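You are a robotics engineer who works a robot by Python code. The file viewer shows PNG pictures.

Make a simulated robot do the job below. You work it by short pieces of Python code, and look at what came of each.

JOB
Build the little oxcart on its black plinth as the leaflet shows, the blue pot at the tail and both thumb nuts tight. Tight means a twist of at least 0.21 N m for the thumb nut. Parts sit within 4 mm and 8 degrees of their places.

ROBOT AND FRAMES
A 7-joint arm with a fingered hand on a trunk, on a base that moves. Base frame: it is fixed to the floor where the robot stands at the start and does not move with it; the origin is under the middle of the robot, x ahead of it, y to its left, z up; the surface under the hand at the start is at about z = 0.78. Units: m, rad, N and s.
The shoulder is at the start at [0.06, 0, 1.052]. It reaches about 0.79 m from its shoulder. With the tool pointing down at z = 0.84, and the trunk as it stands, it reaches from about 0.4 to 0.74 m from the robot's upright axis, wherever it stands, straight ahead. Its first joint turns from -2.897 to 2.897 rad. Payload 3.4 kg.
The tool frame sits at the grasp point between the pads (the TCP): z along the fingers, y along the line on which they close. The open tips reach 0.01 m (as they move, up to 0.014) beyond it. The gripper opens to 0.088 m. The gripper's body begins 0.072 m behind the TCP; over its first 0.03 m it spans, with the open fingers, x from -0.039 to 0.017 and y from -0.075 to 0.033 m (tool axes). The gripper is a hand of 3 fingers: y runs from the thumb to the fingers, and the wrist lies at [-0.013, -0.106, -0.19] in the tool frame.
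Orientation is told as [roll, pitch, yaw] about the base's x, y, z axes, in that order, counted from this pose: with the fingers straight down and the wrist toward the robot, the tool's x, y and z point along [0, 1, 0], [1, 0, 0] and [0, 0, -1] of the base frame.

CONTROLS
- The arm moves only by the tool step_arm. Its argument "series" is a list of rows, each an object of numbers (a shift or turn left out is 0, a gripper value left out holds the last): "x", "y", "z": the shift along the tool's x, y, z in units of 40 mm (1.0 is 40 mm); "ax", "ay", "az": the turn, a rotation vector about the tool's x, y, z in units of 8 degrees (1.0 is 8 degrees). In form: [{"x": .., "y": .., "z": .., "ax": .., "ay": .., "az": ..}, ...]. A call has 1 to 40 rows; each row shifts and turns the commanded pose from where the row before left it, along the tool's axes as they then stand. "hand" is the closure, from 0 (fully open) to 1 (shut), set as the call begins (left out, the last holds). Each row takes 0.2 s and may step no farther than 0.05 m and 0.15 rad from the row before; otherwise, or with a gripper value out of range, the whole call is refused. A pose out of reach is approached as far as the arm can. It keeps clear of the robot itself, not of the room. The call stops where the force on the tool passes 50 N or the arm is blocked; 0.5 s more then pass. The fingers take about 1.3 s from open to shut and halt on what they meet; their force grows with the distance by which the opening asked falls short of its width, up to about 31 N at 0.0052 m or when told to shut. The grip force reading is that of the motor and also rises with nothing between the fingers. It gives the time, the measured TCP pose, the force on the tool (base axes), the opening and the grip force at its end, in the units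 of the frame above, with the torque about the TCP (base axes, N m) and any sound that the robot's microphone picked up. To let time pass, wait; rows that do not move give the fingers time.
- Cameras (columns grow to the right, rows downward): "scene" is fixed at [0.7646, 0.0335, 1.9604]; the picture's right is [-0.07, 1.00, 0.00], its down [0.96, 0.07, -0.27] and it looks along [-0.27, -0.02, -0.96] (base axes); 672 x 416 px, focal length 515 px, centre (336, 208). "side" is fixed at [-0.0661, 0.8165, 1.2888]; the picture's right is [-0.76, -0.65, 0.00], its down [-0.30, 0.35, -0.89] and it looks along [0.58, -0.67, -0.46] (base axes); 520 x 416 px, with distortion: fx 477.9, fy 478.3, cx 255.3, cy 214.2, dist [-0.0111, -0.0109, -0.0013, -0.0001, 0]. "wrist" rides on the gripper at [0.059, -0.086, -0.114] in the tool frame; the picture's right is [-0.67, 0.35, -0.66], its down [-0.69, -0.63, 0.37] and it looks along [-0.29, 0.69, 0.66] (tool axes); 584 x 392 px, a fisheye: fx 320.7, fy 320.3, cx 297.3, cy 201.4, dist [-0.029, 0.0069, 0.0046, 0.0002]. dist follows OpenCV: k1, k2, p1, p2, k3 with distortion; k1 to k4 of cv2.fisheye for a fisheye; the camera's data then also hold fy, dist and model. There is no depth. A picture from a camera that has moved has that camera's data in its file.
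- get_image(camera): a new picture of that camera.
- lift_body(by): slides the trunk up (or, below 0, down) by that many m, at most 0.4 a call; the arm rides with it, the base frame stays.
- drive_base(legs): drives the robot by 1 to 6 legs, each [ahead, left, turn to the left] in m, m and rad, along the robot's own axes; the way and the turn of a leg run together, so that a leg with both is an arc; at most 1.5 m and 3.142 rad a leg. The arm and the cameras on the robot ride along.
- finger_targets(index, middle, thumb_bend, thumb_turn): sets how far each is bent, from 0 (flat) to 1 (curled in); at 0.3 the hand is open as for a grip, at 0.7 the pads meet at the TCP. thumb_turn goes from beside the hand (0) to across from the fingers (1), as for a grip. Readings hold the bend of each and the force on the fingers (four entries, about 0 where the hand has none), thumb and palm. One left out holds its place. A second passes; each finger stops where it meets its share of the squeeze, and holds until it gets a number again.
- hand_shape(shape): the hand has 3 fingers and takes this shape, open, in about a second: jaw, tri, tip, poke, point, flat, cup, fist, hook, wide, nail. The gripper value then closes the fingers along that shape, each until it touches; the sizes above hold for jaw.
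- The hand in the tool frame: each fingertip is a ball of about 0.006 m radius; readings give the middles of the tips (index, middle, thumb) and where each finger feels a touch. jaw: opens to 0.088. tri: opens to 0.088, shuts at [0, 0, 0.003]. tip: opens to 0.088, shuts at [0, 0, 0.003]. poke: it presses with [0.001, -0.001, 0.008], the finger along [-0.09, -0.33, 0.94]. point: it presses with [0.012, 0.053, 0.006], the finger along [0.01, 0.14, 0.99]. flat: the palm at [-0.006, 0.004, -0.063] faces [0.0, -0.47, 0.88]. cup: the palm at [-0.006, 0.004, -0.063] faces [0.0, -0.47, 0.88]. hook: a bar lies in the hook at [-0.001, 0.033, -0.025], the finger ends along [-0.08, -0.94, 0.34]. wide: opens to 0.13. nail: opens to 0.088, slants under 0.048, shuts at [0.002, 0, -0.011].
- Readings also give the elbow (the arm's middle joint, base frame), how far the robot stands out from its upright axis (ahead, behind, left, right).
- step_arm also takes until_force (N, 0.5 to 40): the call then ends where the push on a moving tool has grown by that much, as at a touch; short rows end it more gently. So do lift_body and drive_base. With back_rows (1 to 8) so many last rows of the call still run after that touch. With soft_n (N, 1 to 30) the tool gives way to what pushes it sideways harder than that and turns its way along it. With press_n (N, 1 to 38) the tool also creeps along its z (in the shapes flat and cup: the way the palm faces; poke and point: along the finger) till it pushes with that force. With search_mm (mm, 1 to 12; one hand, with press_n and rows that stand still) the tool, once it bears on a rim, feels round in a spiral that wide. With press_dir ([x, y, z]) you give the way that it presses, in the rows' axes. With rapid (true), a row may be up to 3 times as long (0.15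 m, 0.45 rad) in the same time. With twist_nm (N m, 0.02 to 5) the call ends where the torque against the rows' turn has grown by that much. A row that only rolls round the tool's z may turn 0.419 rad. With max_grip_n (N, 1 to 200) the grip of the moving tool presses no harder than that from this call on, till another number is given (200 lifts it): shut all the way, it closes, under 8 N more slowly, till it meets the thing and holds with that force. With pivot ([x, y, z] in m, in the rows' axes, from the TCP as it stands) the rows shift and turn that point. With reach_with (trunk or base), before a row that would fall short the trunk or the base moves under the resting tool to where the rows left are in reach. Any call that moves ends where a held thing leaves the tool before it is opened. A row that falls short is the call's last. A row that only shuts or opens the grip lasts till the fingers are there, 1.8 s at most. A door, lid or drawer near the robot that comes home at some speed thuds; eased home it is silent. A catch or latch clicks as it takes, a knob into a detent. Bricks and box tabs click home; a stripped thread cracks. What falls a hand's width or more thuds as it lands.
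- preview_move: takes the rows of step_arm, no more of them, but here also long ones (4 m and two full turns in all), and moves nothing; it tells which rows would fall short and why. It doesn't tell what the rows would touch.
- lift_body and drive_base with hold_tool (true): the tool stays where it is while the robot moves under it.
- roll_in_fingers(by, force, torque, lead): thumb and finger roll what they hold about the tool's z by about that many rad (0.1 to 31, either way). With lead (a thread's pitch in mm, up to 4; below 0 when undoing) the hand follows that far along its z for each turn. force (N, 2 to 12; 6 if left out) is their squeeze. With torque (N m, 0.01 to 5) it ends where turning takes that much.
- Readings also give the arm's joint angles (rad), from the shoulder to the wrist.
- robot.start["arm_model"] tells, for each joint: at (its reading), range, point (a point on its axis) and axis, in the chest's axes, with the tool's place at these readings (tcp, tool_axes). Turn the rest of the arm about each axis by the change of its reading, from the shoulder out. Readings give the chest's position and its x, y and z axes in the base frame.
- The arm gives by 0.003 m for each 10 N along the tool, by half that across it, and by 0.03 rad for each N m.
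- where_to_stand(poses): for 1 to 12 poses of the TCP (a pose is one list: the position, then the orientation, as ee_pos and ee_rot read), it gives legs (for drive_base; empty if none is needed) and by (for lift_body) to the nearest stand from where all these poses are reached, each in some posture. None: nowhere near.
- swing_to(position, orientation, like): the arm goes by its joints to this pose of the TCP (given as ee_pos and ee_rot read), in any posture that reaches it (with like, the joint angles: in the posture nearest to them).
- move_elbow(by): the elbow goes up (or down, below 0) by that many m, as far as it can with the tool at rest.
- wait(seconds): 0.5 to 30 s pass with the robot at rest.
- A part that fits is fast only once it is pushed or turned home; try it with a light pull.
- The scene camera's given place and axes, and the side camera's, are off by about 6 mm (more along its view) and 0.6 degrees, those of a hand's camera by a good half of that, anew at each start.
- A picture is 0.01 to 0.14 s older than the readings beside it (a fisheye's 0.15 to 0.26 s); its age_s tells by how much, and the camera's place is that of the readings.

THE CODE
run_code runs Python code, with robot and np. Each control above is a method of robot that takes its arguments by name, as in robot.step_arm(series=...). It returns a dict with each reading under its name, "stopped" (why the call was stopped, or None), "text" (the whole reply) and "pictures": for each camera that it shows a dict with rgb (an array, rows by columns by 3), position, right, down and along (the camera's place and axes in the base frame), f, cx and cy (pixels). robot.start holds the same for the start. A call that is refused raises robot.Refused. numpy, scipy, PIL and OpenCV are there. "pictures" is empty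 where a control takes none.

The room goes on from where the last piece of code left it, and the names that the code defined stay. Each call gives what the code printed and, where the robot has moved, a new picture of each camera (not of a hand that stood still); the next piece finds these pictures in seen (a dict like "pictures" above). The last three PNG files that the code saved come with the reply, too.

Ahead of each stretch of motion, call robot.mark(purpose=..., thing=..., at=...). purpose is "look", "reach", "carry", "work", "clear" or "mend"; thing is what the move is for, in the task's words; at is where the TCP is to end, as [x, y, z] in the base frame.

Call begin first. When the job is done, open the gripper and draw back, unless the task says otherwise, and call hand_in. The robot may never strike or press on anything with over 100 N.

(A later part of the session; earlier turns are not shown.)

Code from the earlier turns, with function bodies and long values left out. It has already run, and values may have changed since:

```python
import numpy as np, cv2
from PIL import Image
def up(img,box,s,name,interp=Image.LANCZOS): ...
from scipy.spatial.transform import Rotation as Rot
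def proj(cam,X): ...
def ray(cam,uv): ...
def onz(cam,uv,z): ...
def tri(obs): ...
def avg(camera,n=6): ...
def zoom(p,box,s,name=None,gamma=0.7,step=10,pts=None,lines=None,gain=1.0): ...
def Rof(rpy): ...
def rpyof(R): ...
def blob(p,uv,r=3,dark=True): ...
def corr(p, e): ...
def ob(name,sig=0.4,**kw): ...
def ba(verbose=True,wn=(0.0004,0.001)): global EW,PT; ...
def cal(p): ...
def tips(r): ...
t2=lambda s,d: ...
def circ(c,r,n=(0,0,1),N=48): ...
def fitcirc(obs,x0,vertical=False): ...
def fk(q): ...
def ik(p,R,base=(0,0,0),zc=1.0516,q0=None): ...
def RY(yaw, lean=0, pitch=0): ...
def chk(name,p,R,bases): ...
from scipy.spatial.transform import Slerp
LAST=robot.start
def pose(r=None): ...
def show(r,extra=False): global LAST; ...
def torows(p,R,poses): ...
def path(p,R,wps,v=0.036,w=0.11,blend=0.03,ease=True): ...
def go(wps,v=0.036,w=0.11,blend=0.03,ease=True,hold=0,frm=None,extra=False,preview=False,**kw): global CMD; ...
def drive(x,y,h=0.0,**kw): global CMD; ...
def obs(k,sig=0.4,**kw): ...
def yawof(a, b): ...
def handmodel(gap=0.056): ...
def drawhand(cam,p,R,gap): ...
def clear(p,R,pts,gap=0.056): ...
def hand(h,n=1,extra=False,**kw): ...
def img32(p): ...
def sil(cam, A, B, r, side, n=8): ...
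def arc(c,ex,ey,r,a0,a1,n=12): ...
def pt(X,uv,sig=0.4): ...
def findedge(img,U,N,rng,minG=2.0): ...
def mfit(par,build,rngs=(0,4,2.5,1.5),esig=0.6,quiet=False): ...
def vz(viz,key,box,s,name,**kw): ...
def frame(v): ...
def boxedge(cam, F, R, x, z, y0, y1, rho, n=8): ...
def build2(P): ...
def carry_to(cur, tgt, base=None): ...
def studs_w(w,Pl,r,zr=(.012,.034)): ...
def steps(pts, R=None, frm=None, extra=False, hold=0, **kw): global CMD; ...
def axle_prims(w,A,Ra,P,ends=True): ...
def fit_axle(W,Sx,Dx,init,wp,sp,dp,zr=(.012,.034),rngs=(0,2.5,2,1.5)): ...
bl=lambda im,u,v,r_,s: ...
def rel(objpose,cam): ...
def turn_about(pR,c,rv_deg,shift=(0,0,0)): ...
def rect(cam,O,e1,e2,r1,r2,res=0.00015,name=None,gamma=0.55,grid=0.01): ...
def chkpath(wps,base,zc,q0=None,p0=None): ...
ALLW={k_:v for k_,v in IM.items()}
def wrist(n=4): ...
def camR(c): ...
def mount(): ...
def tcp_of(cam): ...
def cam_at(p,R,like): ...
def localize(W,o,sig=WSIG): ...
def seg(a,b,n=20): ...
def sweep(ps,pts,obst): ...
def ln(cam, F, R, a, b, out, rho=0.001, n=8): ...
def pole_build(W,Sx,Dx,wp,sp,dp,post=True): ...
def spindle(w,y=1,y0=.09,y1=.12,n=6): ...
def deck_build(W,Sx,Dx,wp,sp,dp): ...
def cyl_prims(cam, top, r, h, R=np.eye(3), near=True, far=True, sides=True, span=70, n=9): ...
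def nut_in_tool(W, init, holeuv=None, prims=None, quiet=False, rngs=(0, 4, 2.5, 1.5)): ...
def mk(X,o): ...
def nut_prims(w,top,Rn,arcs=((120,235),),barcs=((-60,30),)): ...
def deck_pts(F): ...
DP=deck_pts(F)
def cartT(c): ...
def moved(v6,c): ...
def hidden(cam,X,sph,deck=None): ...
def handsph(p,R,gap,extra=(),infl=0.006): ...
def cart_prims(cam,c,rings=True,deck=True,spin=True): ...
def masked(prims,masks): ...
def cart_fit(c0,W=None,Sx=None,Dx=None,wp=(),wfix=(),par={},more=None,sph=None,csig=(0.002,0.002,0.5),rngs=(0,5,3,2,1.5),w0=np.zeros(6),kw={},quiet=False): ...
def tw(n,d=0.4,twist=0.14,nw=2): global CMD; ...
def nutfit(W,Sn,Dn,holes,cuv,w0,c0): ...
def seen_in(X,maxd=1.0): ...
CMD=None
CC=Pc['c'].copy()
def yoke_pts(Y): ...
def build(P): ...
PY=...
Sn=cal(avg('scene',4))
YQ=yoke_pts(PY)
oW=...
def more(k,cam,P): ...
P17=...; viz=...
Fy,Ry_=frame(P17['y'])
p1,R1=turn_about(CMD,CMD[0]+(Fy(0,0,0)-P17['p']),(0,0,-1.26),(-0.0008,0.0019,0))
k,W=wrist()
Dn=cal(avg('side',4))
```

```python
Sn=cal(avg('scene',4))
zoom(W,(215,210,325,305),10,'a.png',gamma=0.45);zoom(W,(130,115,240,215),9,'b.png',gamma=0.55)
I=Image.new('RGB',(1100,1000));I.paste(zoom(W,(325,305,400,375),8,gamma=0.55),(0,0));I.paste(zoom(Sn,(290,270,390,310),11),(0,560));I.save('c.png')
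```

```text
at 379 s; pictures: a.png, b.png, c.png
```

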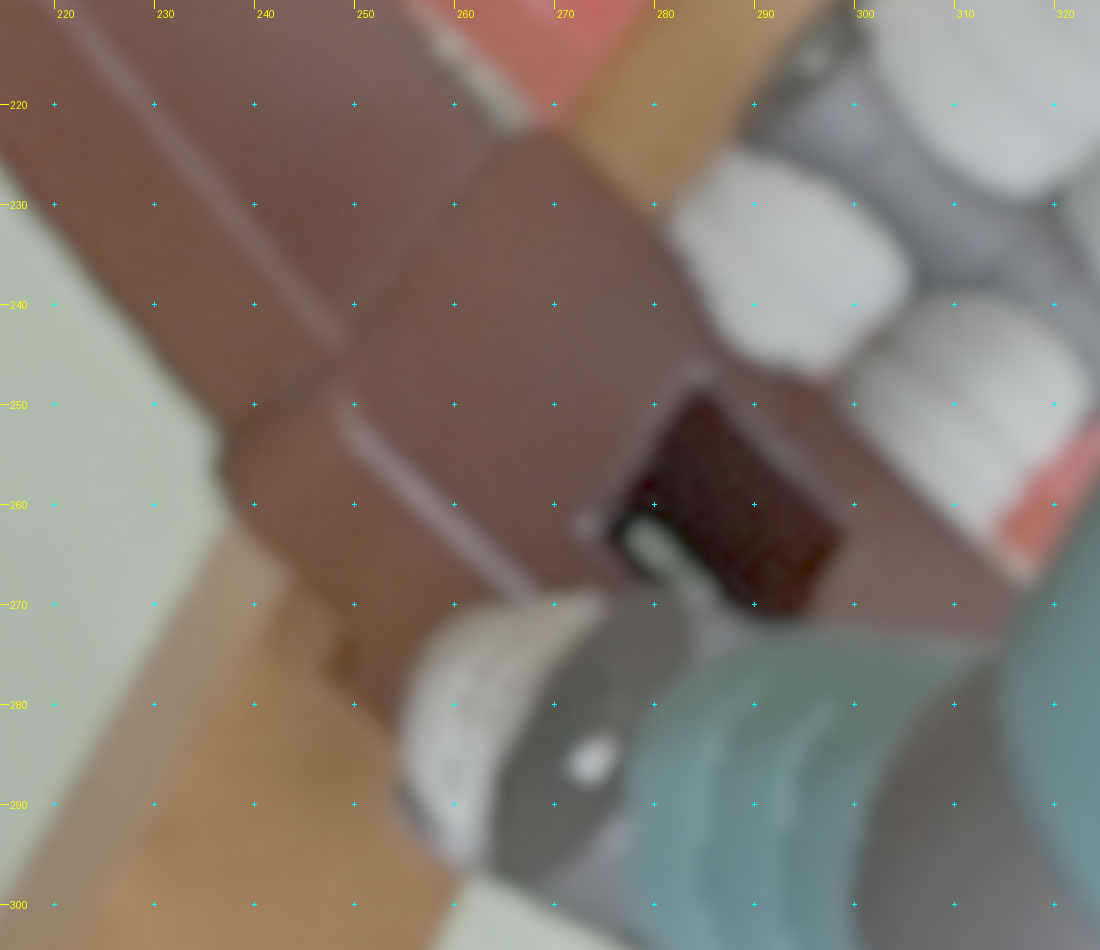

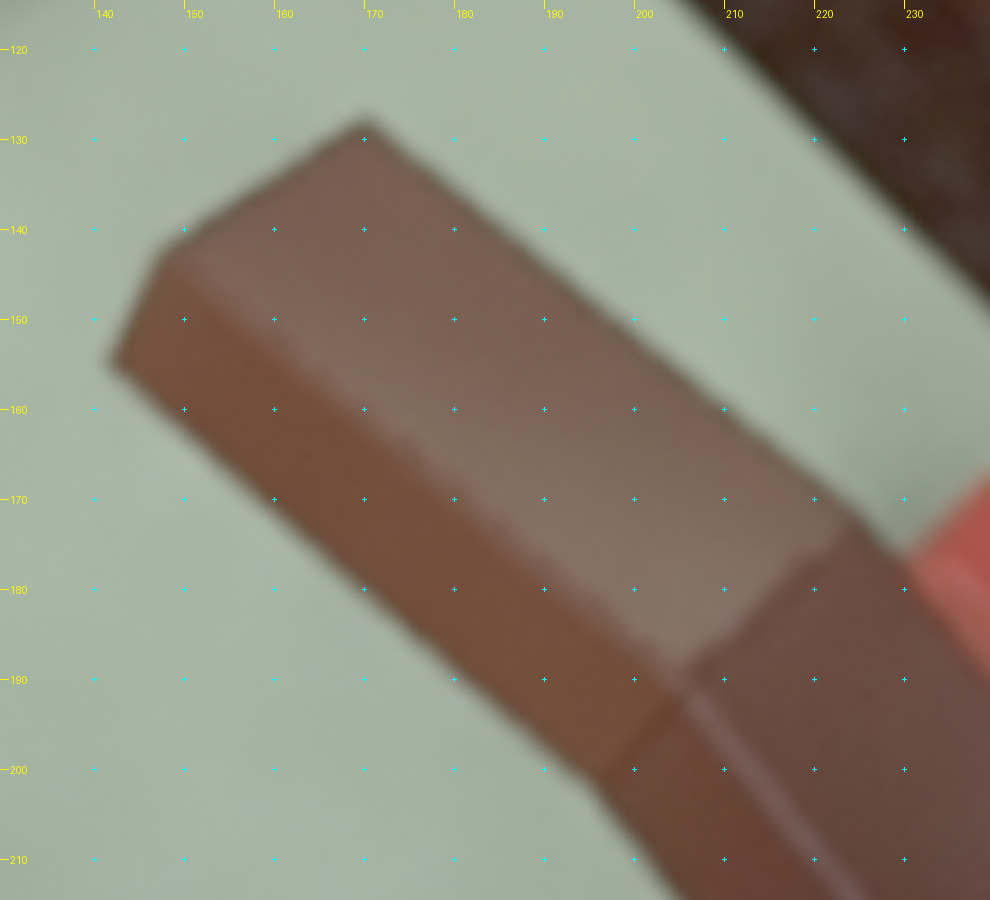

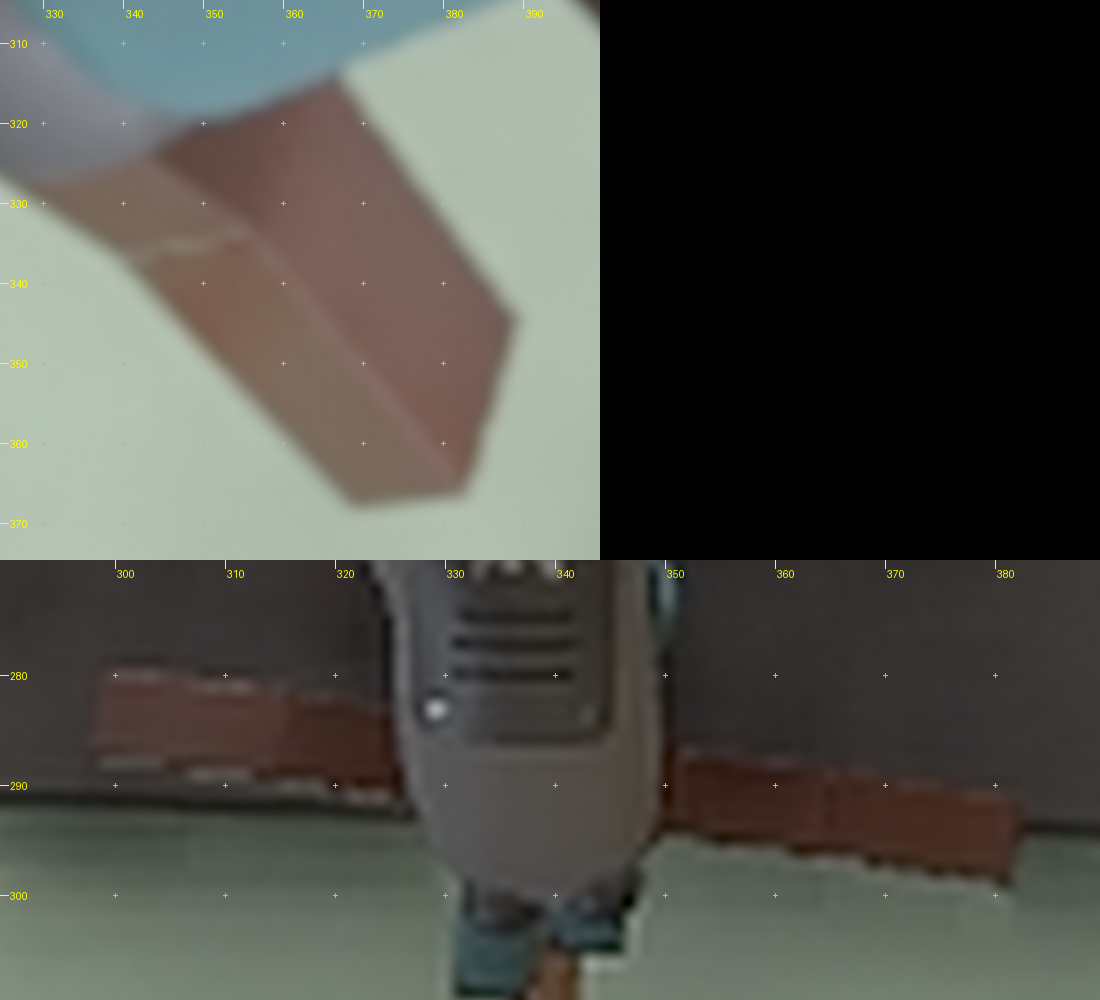

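```python
PG=P17['pg'].copy();print(LAST['fingertips'],LAST['touch'])
def yokefit(W,Sn,Dn,oW,oS,oD,y0,pin,corner=None,w0=np.zeros(6)):
    def more(k,cam,P):
        Fy,Ry_=frame(P['y']);T,Rz=cartT(P['c']);G,Rg=frame(np.r_[P['pg'][:3],0,0,P['pg'][3]]);a=P17['pa'];h=P17['ph']
        if k=='W':
            o=[pt(Fy(*YQ[n]),uv,0.6) for n,uv in oW.items()]
            o+=[ln(cam,G,Rg,(-.07,-P17['pw'],0),(-.022,-P17['pw'],0),(0,-1,1),n=10),ln(cam,G,Rg,(-.07,P17['pw'],-P17['pt']),(0.0,P17['pw'],-P17['pt']),(0,1,-1),n=12),pt(PIN2,pin,0.8)]
            if corner: o.append(pt(G(-a,a,0),corner,0.8))
            return o
        if k=='S': return [pt(Fy(PY['ex'],0,PY['ez']),oS[0],0.5),pt(Fy(-PY['ex'],0,PY['ez']),oS[1],0.6)]
        if k=='D': return [pt(Fy(*YQ[n]),uv,0.8) for n,uv in oD.items()]
    P,viz=cart_fit(P17['c'],W,Sn,Dn,[],[],par=dict(y=(np.array(y0),[.003,.003,.003,6,6,6]),pg=(PG,[.0002,.0002,.0002,0.1])),more=more,csig=(0.0002,0.0002,0.08),w0=w0)
    Fy,Ry_=frame(P['y']);print('hole bottom - peg',np.round((Fy(0,0,-0.012)-P['pg'][:3])*1000,1),'in tool',P['R'].T@(Fy(0,0,0)-P['p']));return P,viz
PIN2=np.array(onz(P17['cam'],[(190.5,341.5)],0.8925))[0];print(PIN2)
oW={'et+-':(170.2,126.6),'et++':(147.3,142.2),'eb++':(141,155),'pt+-':(224,171),'pt++':(205.2,190.5),'pb++':(195.5,202),'et--':(389.7,344.3),'et-+':(383,366.7),'eb-+':(368.7,368.4),'pt-+':(355.5,333.7),'pb-+':(340,337),'h+-':(284.5,247.3),'h--':(299.2,263),'h++':(274,262.2)}
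P18,viz=yokefit(W,Sn,Dn,oW,((382,295),(298,283.3)),{'eb++':(221.3,164),'eb-+':(273.5,141)},[0.639,0.022,0.918,0,0,87],(218.5,346.7),(247.5,276.3),w0=P17['w'])
vz(viz,'W',(0,100,420,392),2.8,'a.png')
```

```text
[[0.0034, 0.0121, 0.0025], [-0.0092, 0.0101, 0.0037], [0.0007, -0.0136, 0.0019]] [[0.0035, 0.0094, 0.0031], [-0.0096, 0.0087, 0.0032], [0.0015, -0.0125, 0.0022]]
[0.5932 0.0218 0.8925]
W [0.39, -0.18, -0.03, [-0.2, 0.6], [0.0, -0.2], [-0.3, -0.2], [1.2, 0.9], [-0.2, 0.1], [0.2, -0.9], [-0.0, 0.3], [-0.1, -0.1], [-0.4, 0.1], [0.2, 0.4], [0.8, -0.2], [-0.5, -0.5], [0.7, -0.7], [-0.5, 0.7], 0.23, -0.08, [0.9, -0.9], [-0.5, 1.0]]
S [0.41, -0.13, -0.27, -0.18, 0.66, -0.19, -0.05, -1.01, -0.83, -0.79, [0.2, -0.0], [0.6, 0.2]]
D [-0.35, -0.3, -0.65, 0.26, -0.64, 0.07, -0.22, 1.73, 0.05, -0.19, [0.4, 0.9], [-0.8, 0.5]]
  c [-0.0065  0.0084 -0.6497] +- [0.0001 0.0001 0.0577]
  y [ 0.6387  0.024   0.9164  0.4928  4.0917 87.0059] +- [0.0003 0.0003 0.0005 0.8257 0.2239 0.17  ]
  pg [0.638  0.0227 0.8902 2.8225] +- [0.0002 0.0002 0.0002 0.0911]
  w [-0.0032 -0.003   0.0006 -0.0004  0.0037 -0.0073] +- [0.0004 0.0005 0.0005 0.002  0.002  0.0017]
tcp [0.6397 0.0252 0.9146] [-0.26  0.07  1.81] vs cmd None vs read [ 1.2  2.9 -0.8]
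hole bottom - peg [ 0.5  0.5 14.3] in tool [-0.0011 -0.0011 -0.0018]
at 379 s; pictures: a.png
```

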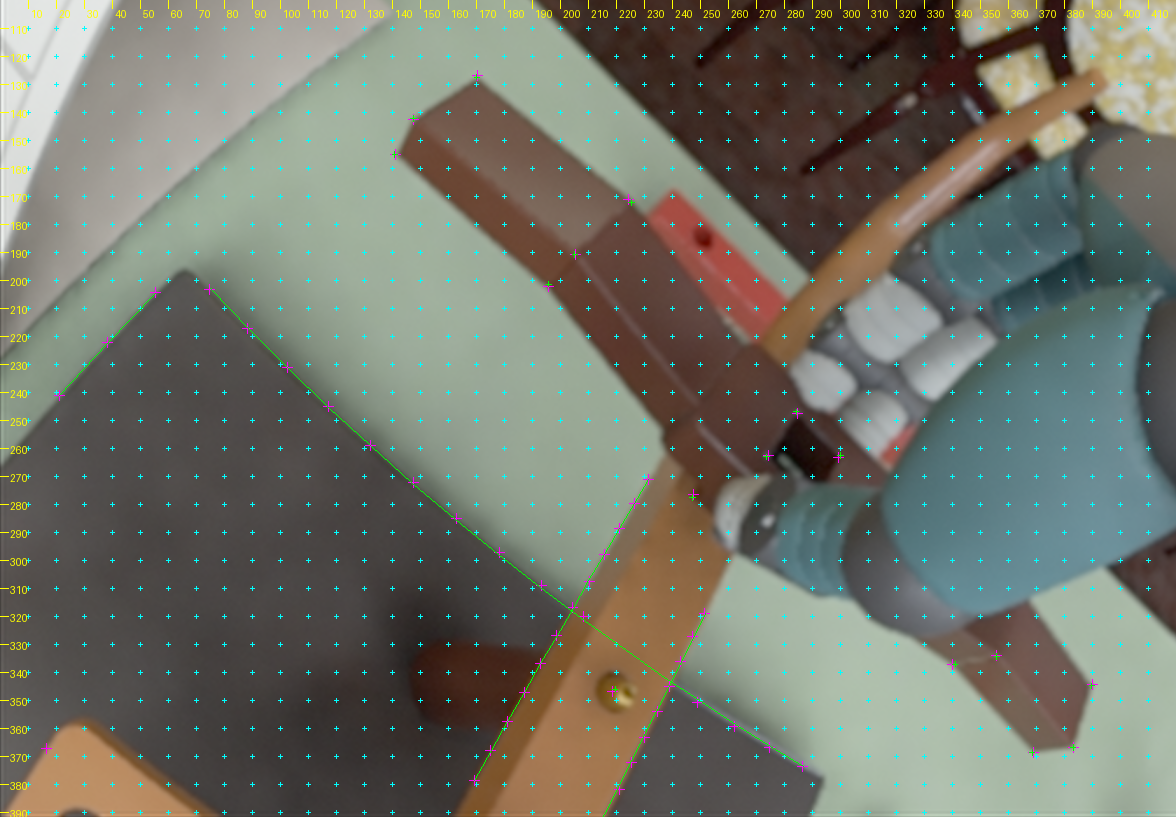

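```python
cur=P18['y'];tgt=np.array([PG[0],PG[1],cur[2]+0.0007,0,0,92.8])
CMD=None;p,R=pose();off=P18['p']-p
p1,R1=carry_to(np.r_[cur[:3]-off,cur[3:]],np.r_[tgt[:3]-off,tgt[3:]],(p,R));print(p1-p)
Rm=Slerp([0,1],Rot.from_matrix([R,R1]))(0.5).as_matrix()
ps=[((p+p1)/2,Rm),(p1,R1)]+[(p1+[0,0,-z],R1) for z in (0.0007,0.0018,0.003,0.0045,0.0065,0.009,0.0115,0.0135,0.015,0.0162,0.0174)]
r=show(robot.step_arm(series=torows(p,R,ps)+[{'x':0.0}],until_force=4.0));print(r['finger forces'])
CMD=None if r['stopped'] else ps[-1]
k,W=wrist();Dn=cal(avg('side',4));Sn=cal(avg('scene',4))
zoom(W,(100,100,420,392),3.6,'a.png',gamma=0.5);zoom(Dn,(205,105,295,180),12,'b.png',gamma=0.55);zoom(Sn,(290,270,390,310),11,'c.png')
```

```text
[-0.0008 -0.0011  0.0008]
t 380.8 stop stopped in row 7: the force on the tool changed by as much as was asked; the commanded pose now lies on the row's line, as far along as the tool got pos [0.6386, 0.0193, 0.9172] rpy [ 4.01 -0.92  7.39] F [0.5, 0.2, 0.6] T [0.0, -0.04, 0.01] gap 0.0128 grip 20.4 q [-0.23  0.32  0.03  1.7  -0.07  0.46  0.2 ]
[12.6, 7.4, 0.0, 0.0, 18.2, 0.0]
at 381 s; pictures: scene, wrist, side, a.png, b.png, c.png
```

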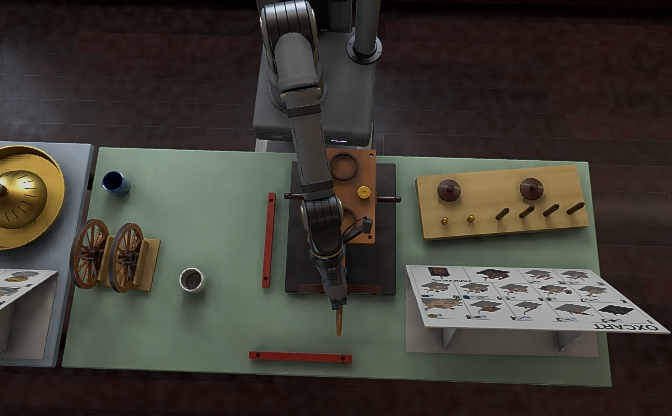

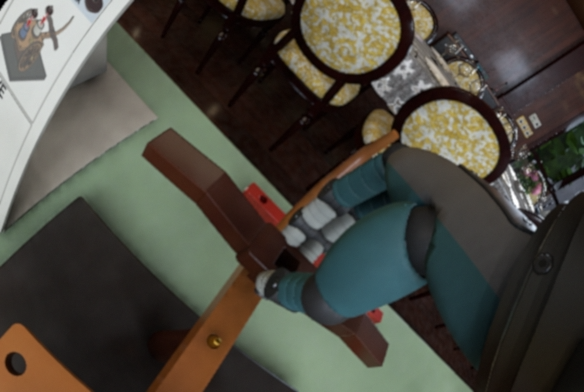

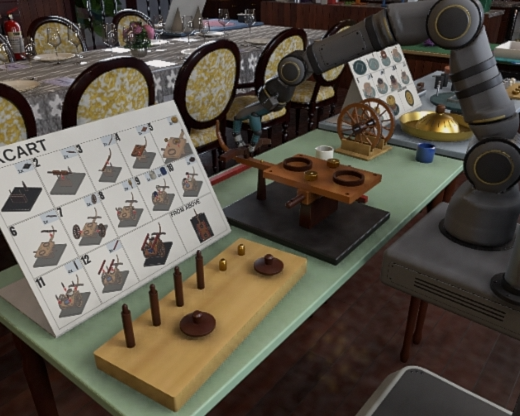

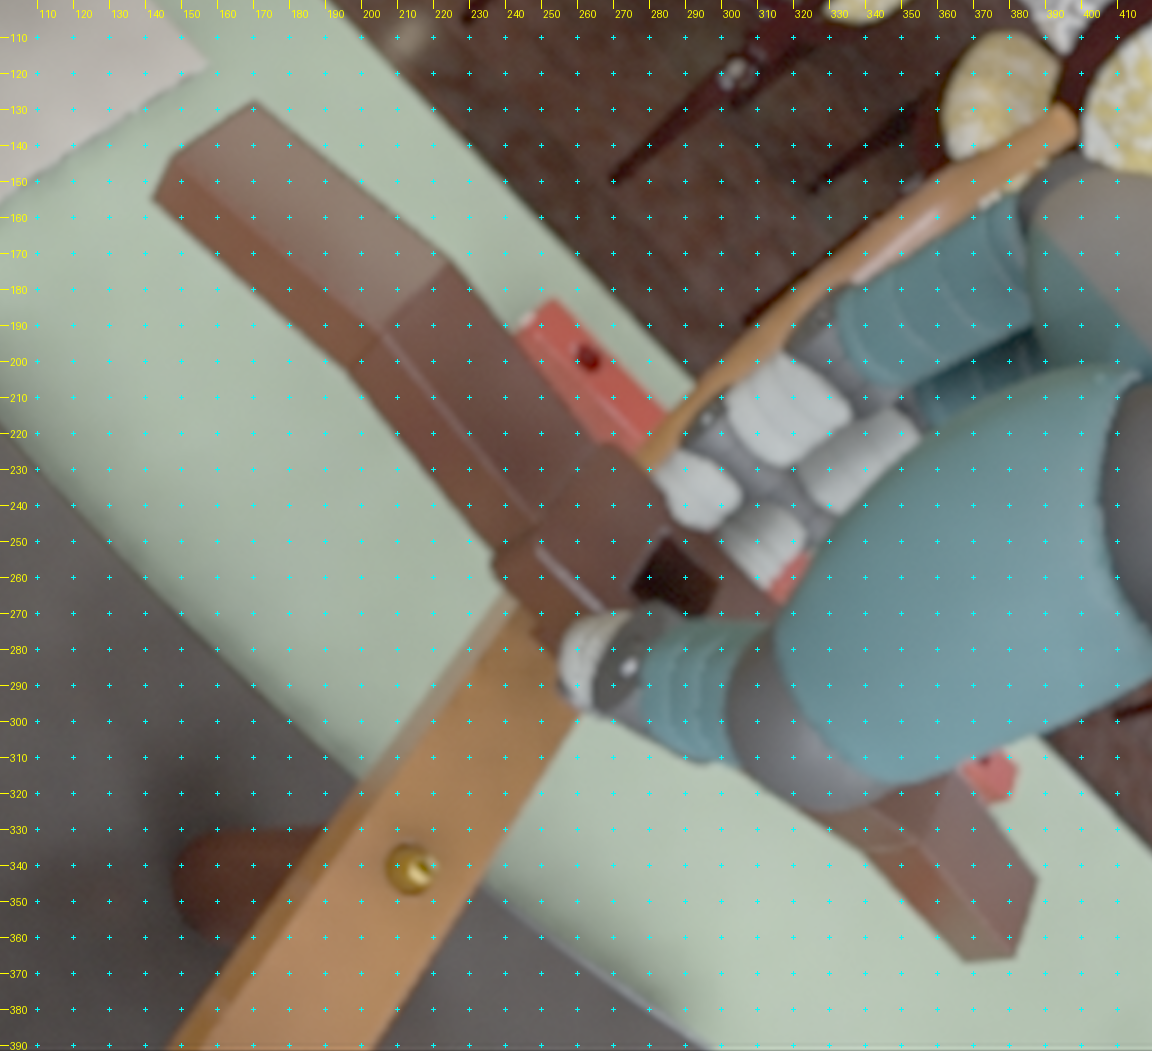

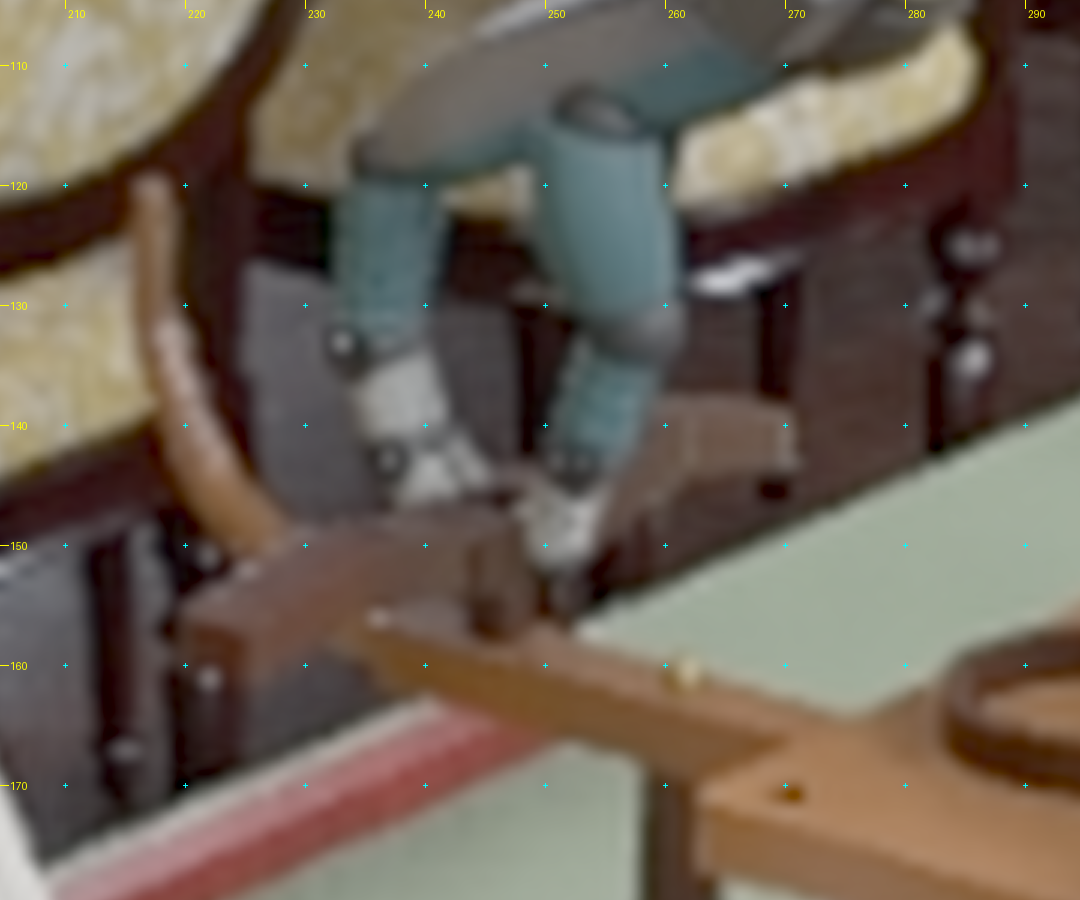

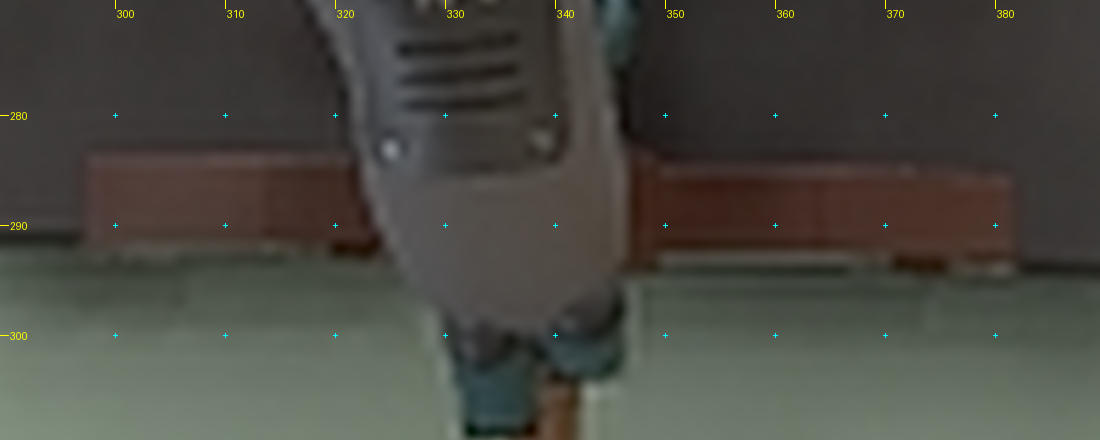

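```python
def track(Wa,Wb,pts,h=7,s=6):
    # follow picture points from Wa to Wb by local correlation
    out={};A=img32(Wa).astype(np.float32);B=img32(Wb).astype(np.float32)
    for n,(u,v) in pts.items():
        up=lambda I,hh:cv2.resize(cv2.getRectSubPix(I,(2*hh+1,2*hh+1),(float(u),float(v))),None,fx=4,fy=4,interpolation=cv2.INTER_CUBIC)
        m=cv2.matchTemplate(up(B,h+s),up(A,h),cv2.TM_CCOEFF_NORMED);j,i=np.unravel_index(m.argmax(),m.shape)
        out[n]=(round(u+i/4-s,2),round(v+j/4-s,2))
    return out
Wprev=P18['cam'];oW2_=track(Wprev,W,oW);print(oW2_);pin=track(Wprev,W,{'p':(218.5,346.7)},h=8,s=9)['p'];print(pin)
P19,viz=yokefit(W,Sn,Dn,oW2_,((381.6,289.7),(297.3,287.7)),{'eb++':(224.5,162),'eb-+':(271,143.3)},[0.639,0.022,0.918,0,0,92.8],pin,(247.5,276),w0=P18['w'])
vz(viz,'W',(200,200,330,380),6,'a.png',gamma=0.45)
```

```text
{'et+-': (np.float64(170.45), np.float64(126.1)), 'et++': (np.float64(147.3), np.float64(142.45)), 'eb++': (np.float64(141.0), np.float64(155.0)), 'pt+-': (np.float64(223.25), np.float64(170.5)), 'pt++': (np.float64(204.95), np.float64(191.25)), 'pb++': (np.float64(195.25), np.float64(202.0)), 'et--': (np.float64(388.45), np.float64(343.55)), 'et-+': (np.float64(381.75), np.float64(365.95)), 'eb-+': (np.float64(367.7), np.float64(367.65)), 'pt-+': (np.float64(350.25), np.float64(329.7)), 'pb-+': (np.float64(339.0), np.float64(336.5)), 'h+-': (np.float64(284.5), np.float64(247.3)), 'h--': (np.float64(299.2), np.float64(262.75)), 'h++': (np.float64(274.0), np.float64(262.95))}
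(np.float64(212.25), np.float64(340.2))
W [0.04, 0.03, [-0.4, 0.8], [-0.1, -0.2], [-0.2, -0.3], [2.0, 1.6], [-0.1, 0.0], [0.4, -0.7], [0.1, 0.4], [-0.3, -0.1], [-0.7, -0.3], [4.3, 4.3], [0.8, -0.2], [-0.7, -0.5], [0.4, -0.5], [-0.8, 0.1], 0.21, -0.01, [0.9, -0.6], [-0.3, 0.3]]
S [0.42, -0.07, -0.52, -0.28, -0.16, 0.61, -1.03, -0.8, -0.56, [0.5, 0.2], [0.4, 0.4]]
D [-0.35, -0.28, -0.64, 0.24, -0.66, 0.06, -0.27, 1.71, 0.06, -0.22, [0.4, 1.3], [-0.9, -0.0]]
  c [-0.0065  0.0085 -0.6589] +- [0.0001 0.0001 0.0594]
  y [ 0.6381  0.0226  0.9161 -1.2198 -0.2535 93.1205] +- [0.0004 0.0003 0.0006 0.9004 0.2386 0.1786]
  pg [0.638  0.0226 0.8901 2.8536] +- [0.0002 0.0002 0.0002 0.0908]
  w [-0.0035 -0.0031  0.     -0.0005  0.0032 -0.0081] +- [0.0004 0.0005 0.0006 0.0023 0.0022 0.0018]
tcp [0.6388 0.024  0.9149] [ 3.53 -0.86  7.63] vs cmd None vs read [ 0.2  4.7 -2.3]
hole bottom - peg [ 0.4  0.  13.9] in tool [-0.0012 -0.0009 -0.0013]
at 381 s; pictures: a.png
```

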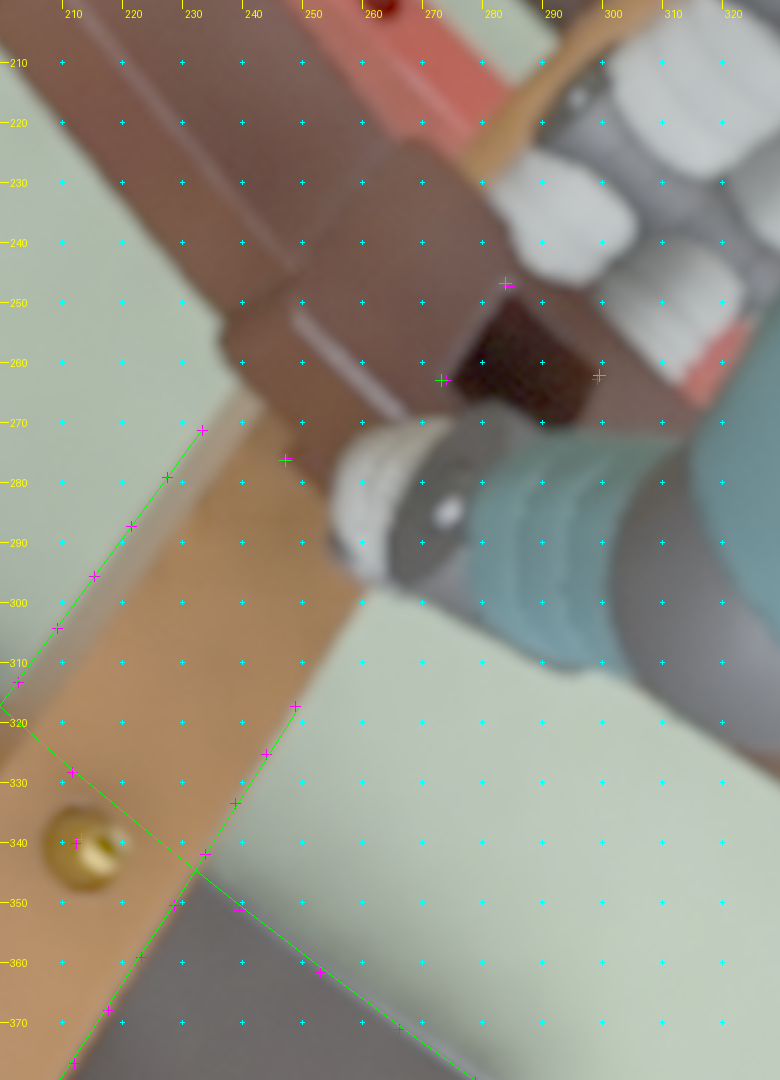

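```python
p,R=pose();CMD=(p,R);p1=p+[0.0009,-0.0003,0.0003]
r=steps([p1,p1]+[p1+[0,0,-z] for z in (0.0008,0.0018,0.003,0.0045,0.0065,0.009,0.0115,0.0135,0.015,0.0162,0.0174)],until_force=5.0,hold=1)
k,W=wrist();Dn=cal(avg('side',4));Sn=cal(avg('scene',4))
zoom(W,(100,100,420,392),3.6,'a.png',gamma=0.5);zoom(Dn,(205,105,295,180),12,'b.png',gamma=0.55);zoom(Sn,(290,270,390,310),11,'c.png')
```

```text
t 383.8 stop None pos [0.6391, 0.0197, 0.9008] rpy [ 4.01 -1.03  7.39] F [1.2, 1.3, 4.2] T [0.02, 0.01, -0.03] gap 0.0127 grip 20.2 q [-0.23  0.34  0.02  1.72 -0.07  0.41  0.2 ]
  err mm [-0.4  0.7  0.7] ff [12.4, 7.5, 0.0, 0.1, 18.7, 0.0] meanF None
at 384 s; pictures: scene, wrist, side, a.png, b.png, c.png
```

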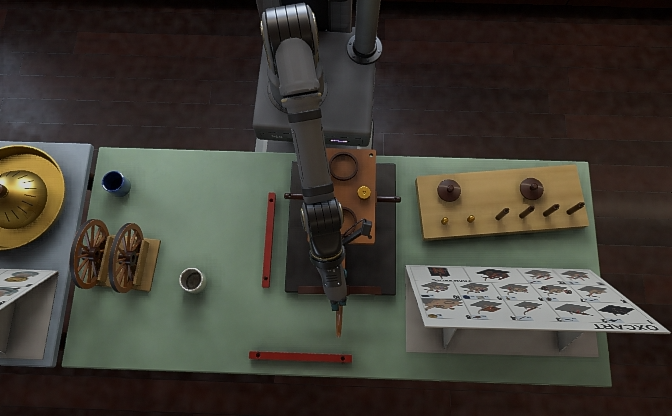

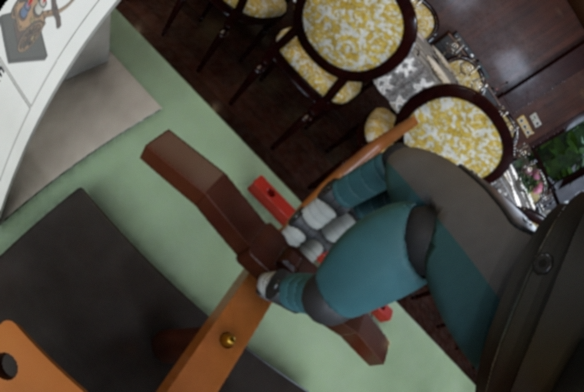

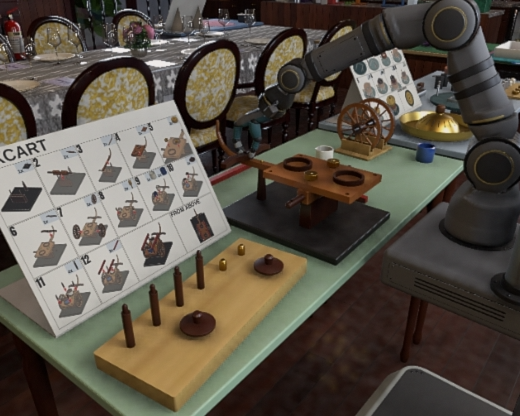

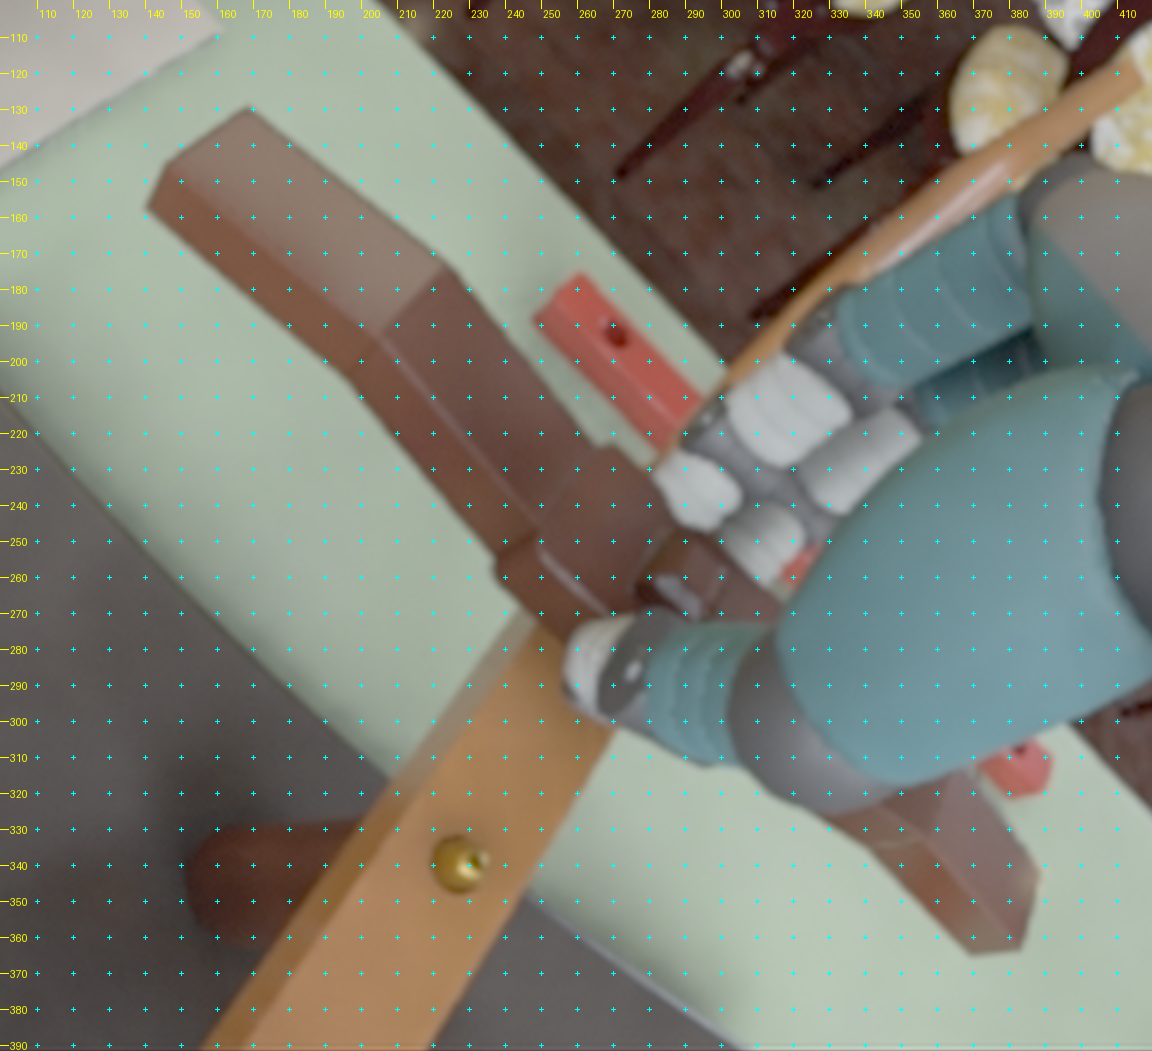

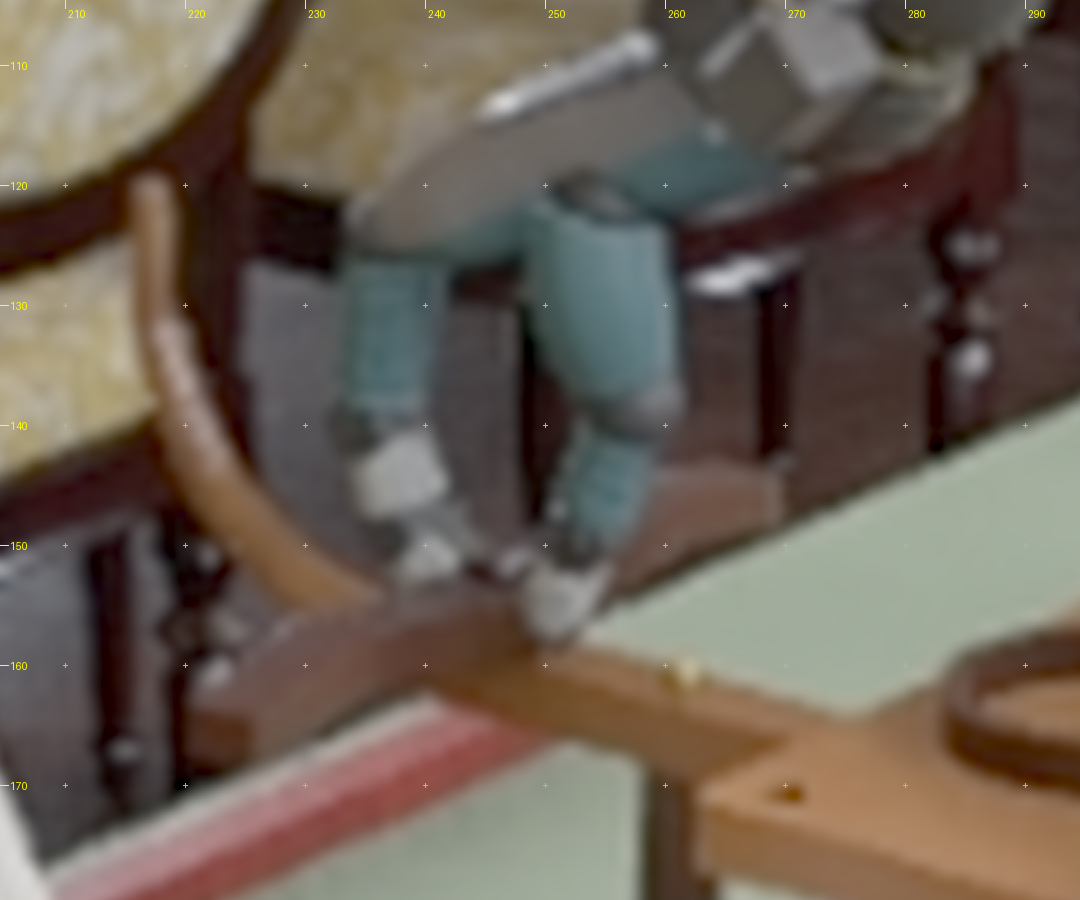

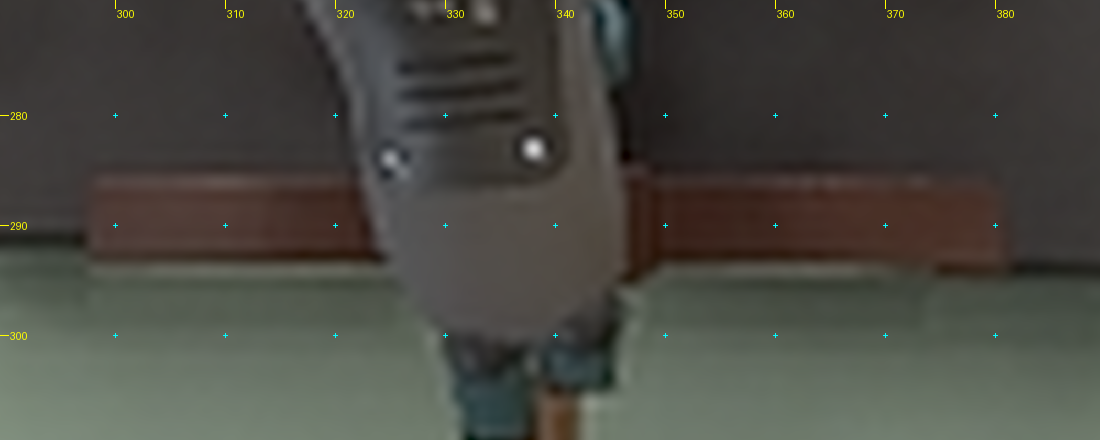

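```python
Sn=cal(avg('scene',8));Dn=cal(avg('side',8))
zoom(Sn,(62,205,172,305),10,'a.png');zoom(Dn,(325,88,405,168),13,'b.png',gamma=0.6)
L_=seen_in([0.6,-0.44,0.86]);print(L_[:12])
ims=[]
for d,k,u in L_[:4]:
    c=cal(ALLW[k]);h=int(0.125/d*320);ims.append(zoom(c,(u[0]-h,u[1]-h,u[0]+h,u[1]+h),580/(2*h),step=0).resize((580,580)))
I=Image.new('RGB',(1160,1160))
for i,m in enumerate(ims): I.paste(m,((i%2)*580,(i//2)*580))
I.save('c.png')
```

```text
[(0.637, 'W8', [355.0, 376.0]), (0.639, 'W7', [347.0, 374.0]), (0.64, 'W6', [361.0, 368.0]), (1.205, 'S', [127.0, 258.0]), (1.205, 'S1', [127.0, 258.0]), (1.205, 'S2', [127.0, 258.0]), (1.487, 'D', [358.0, 128.0]), (1.487, 'D1', [358.0, 128.0])]
at 384 s; pictures: a.png, b.png, c.png
```

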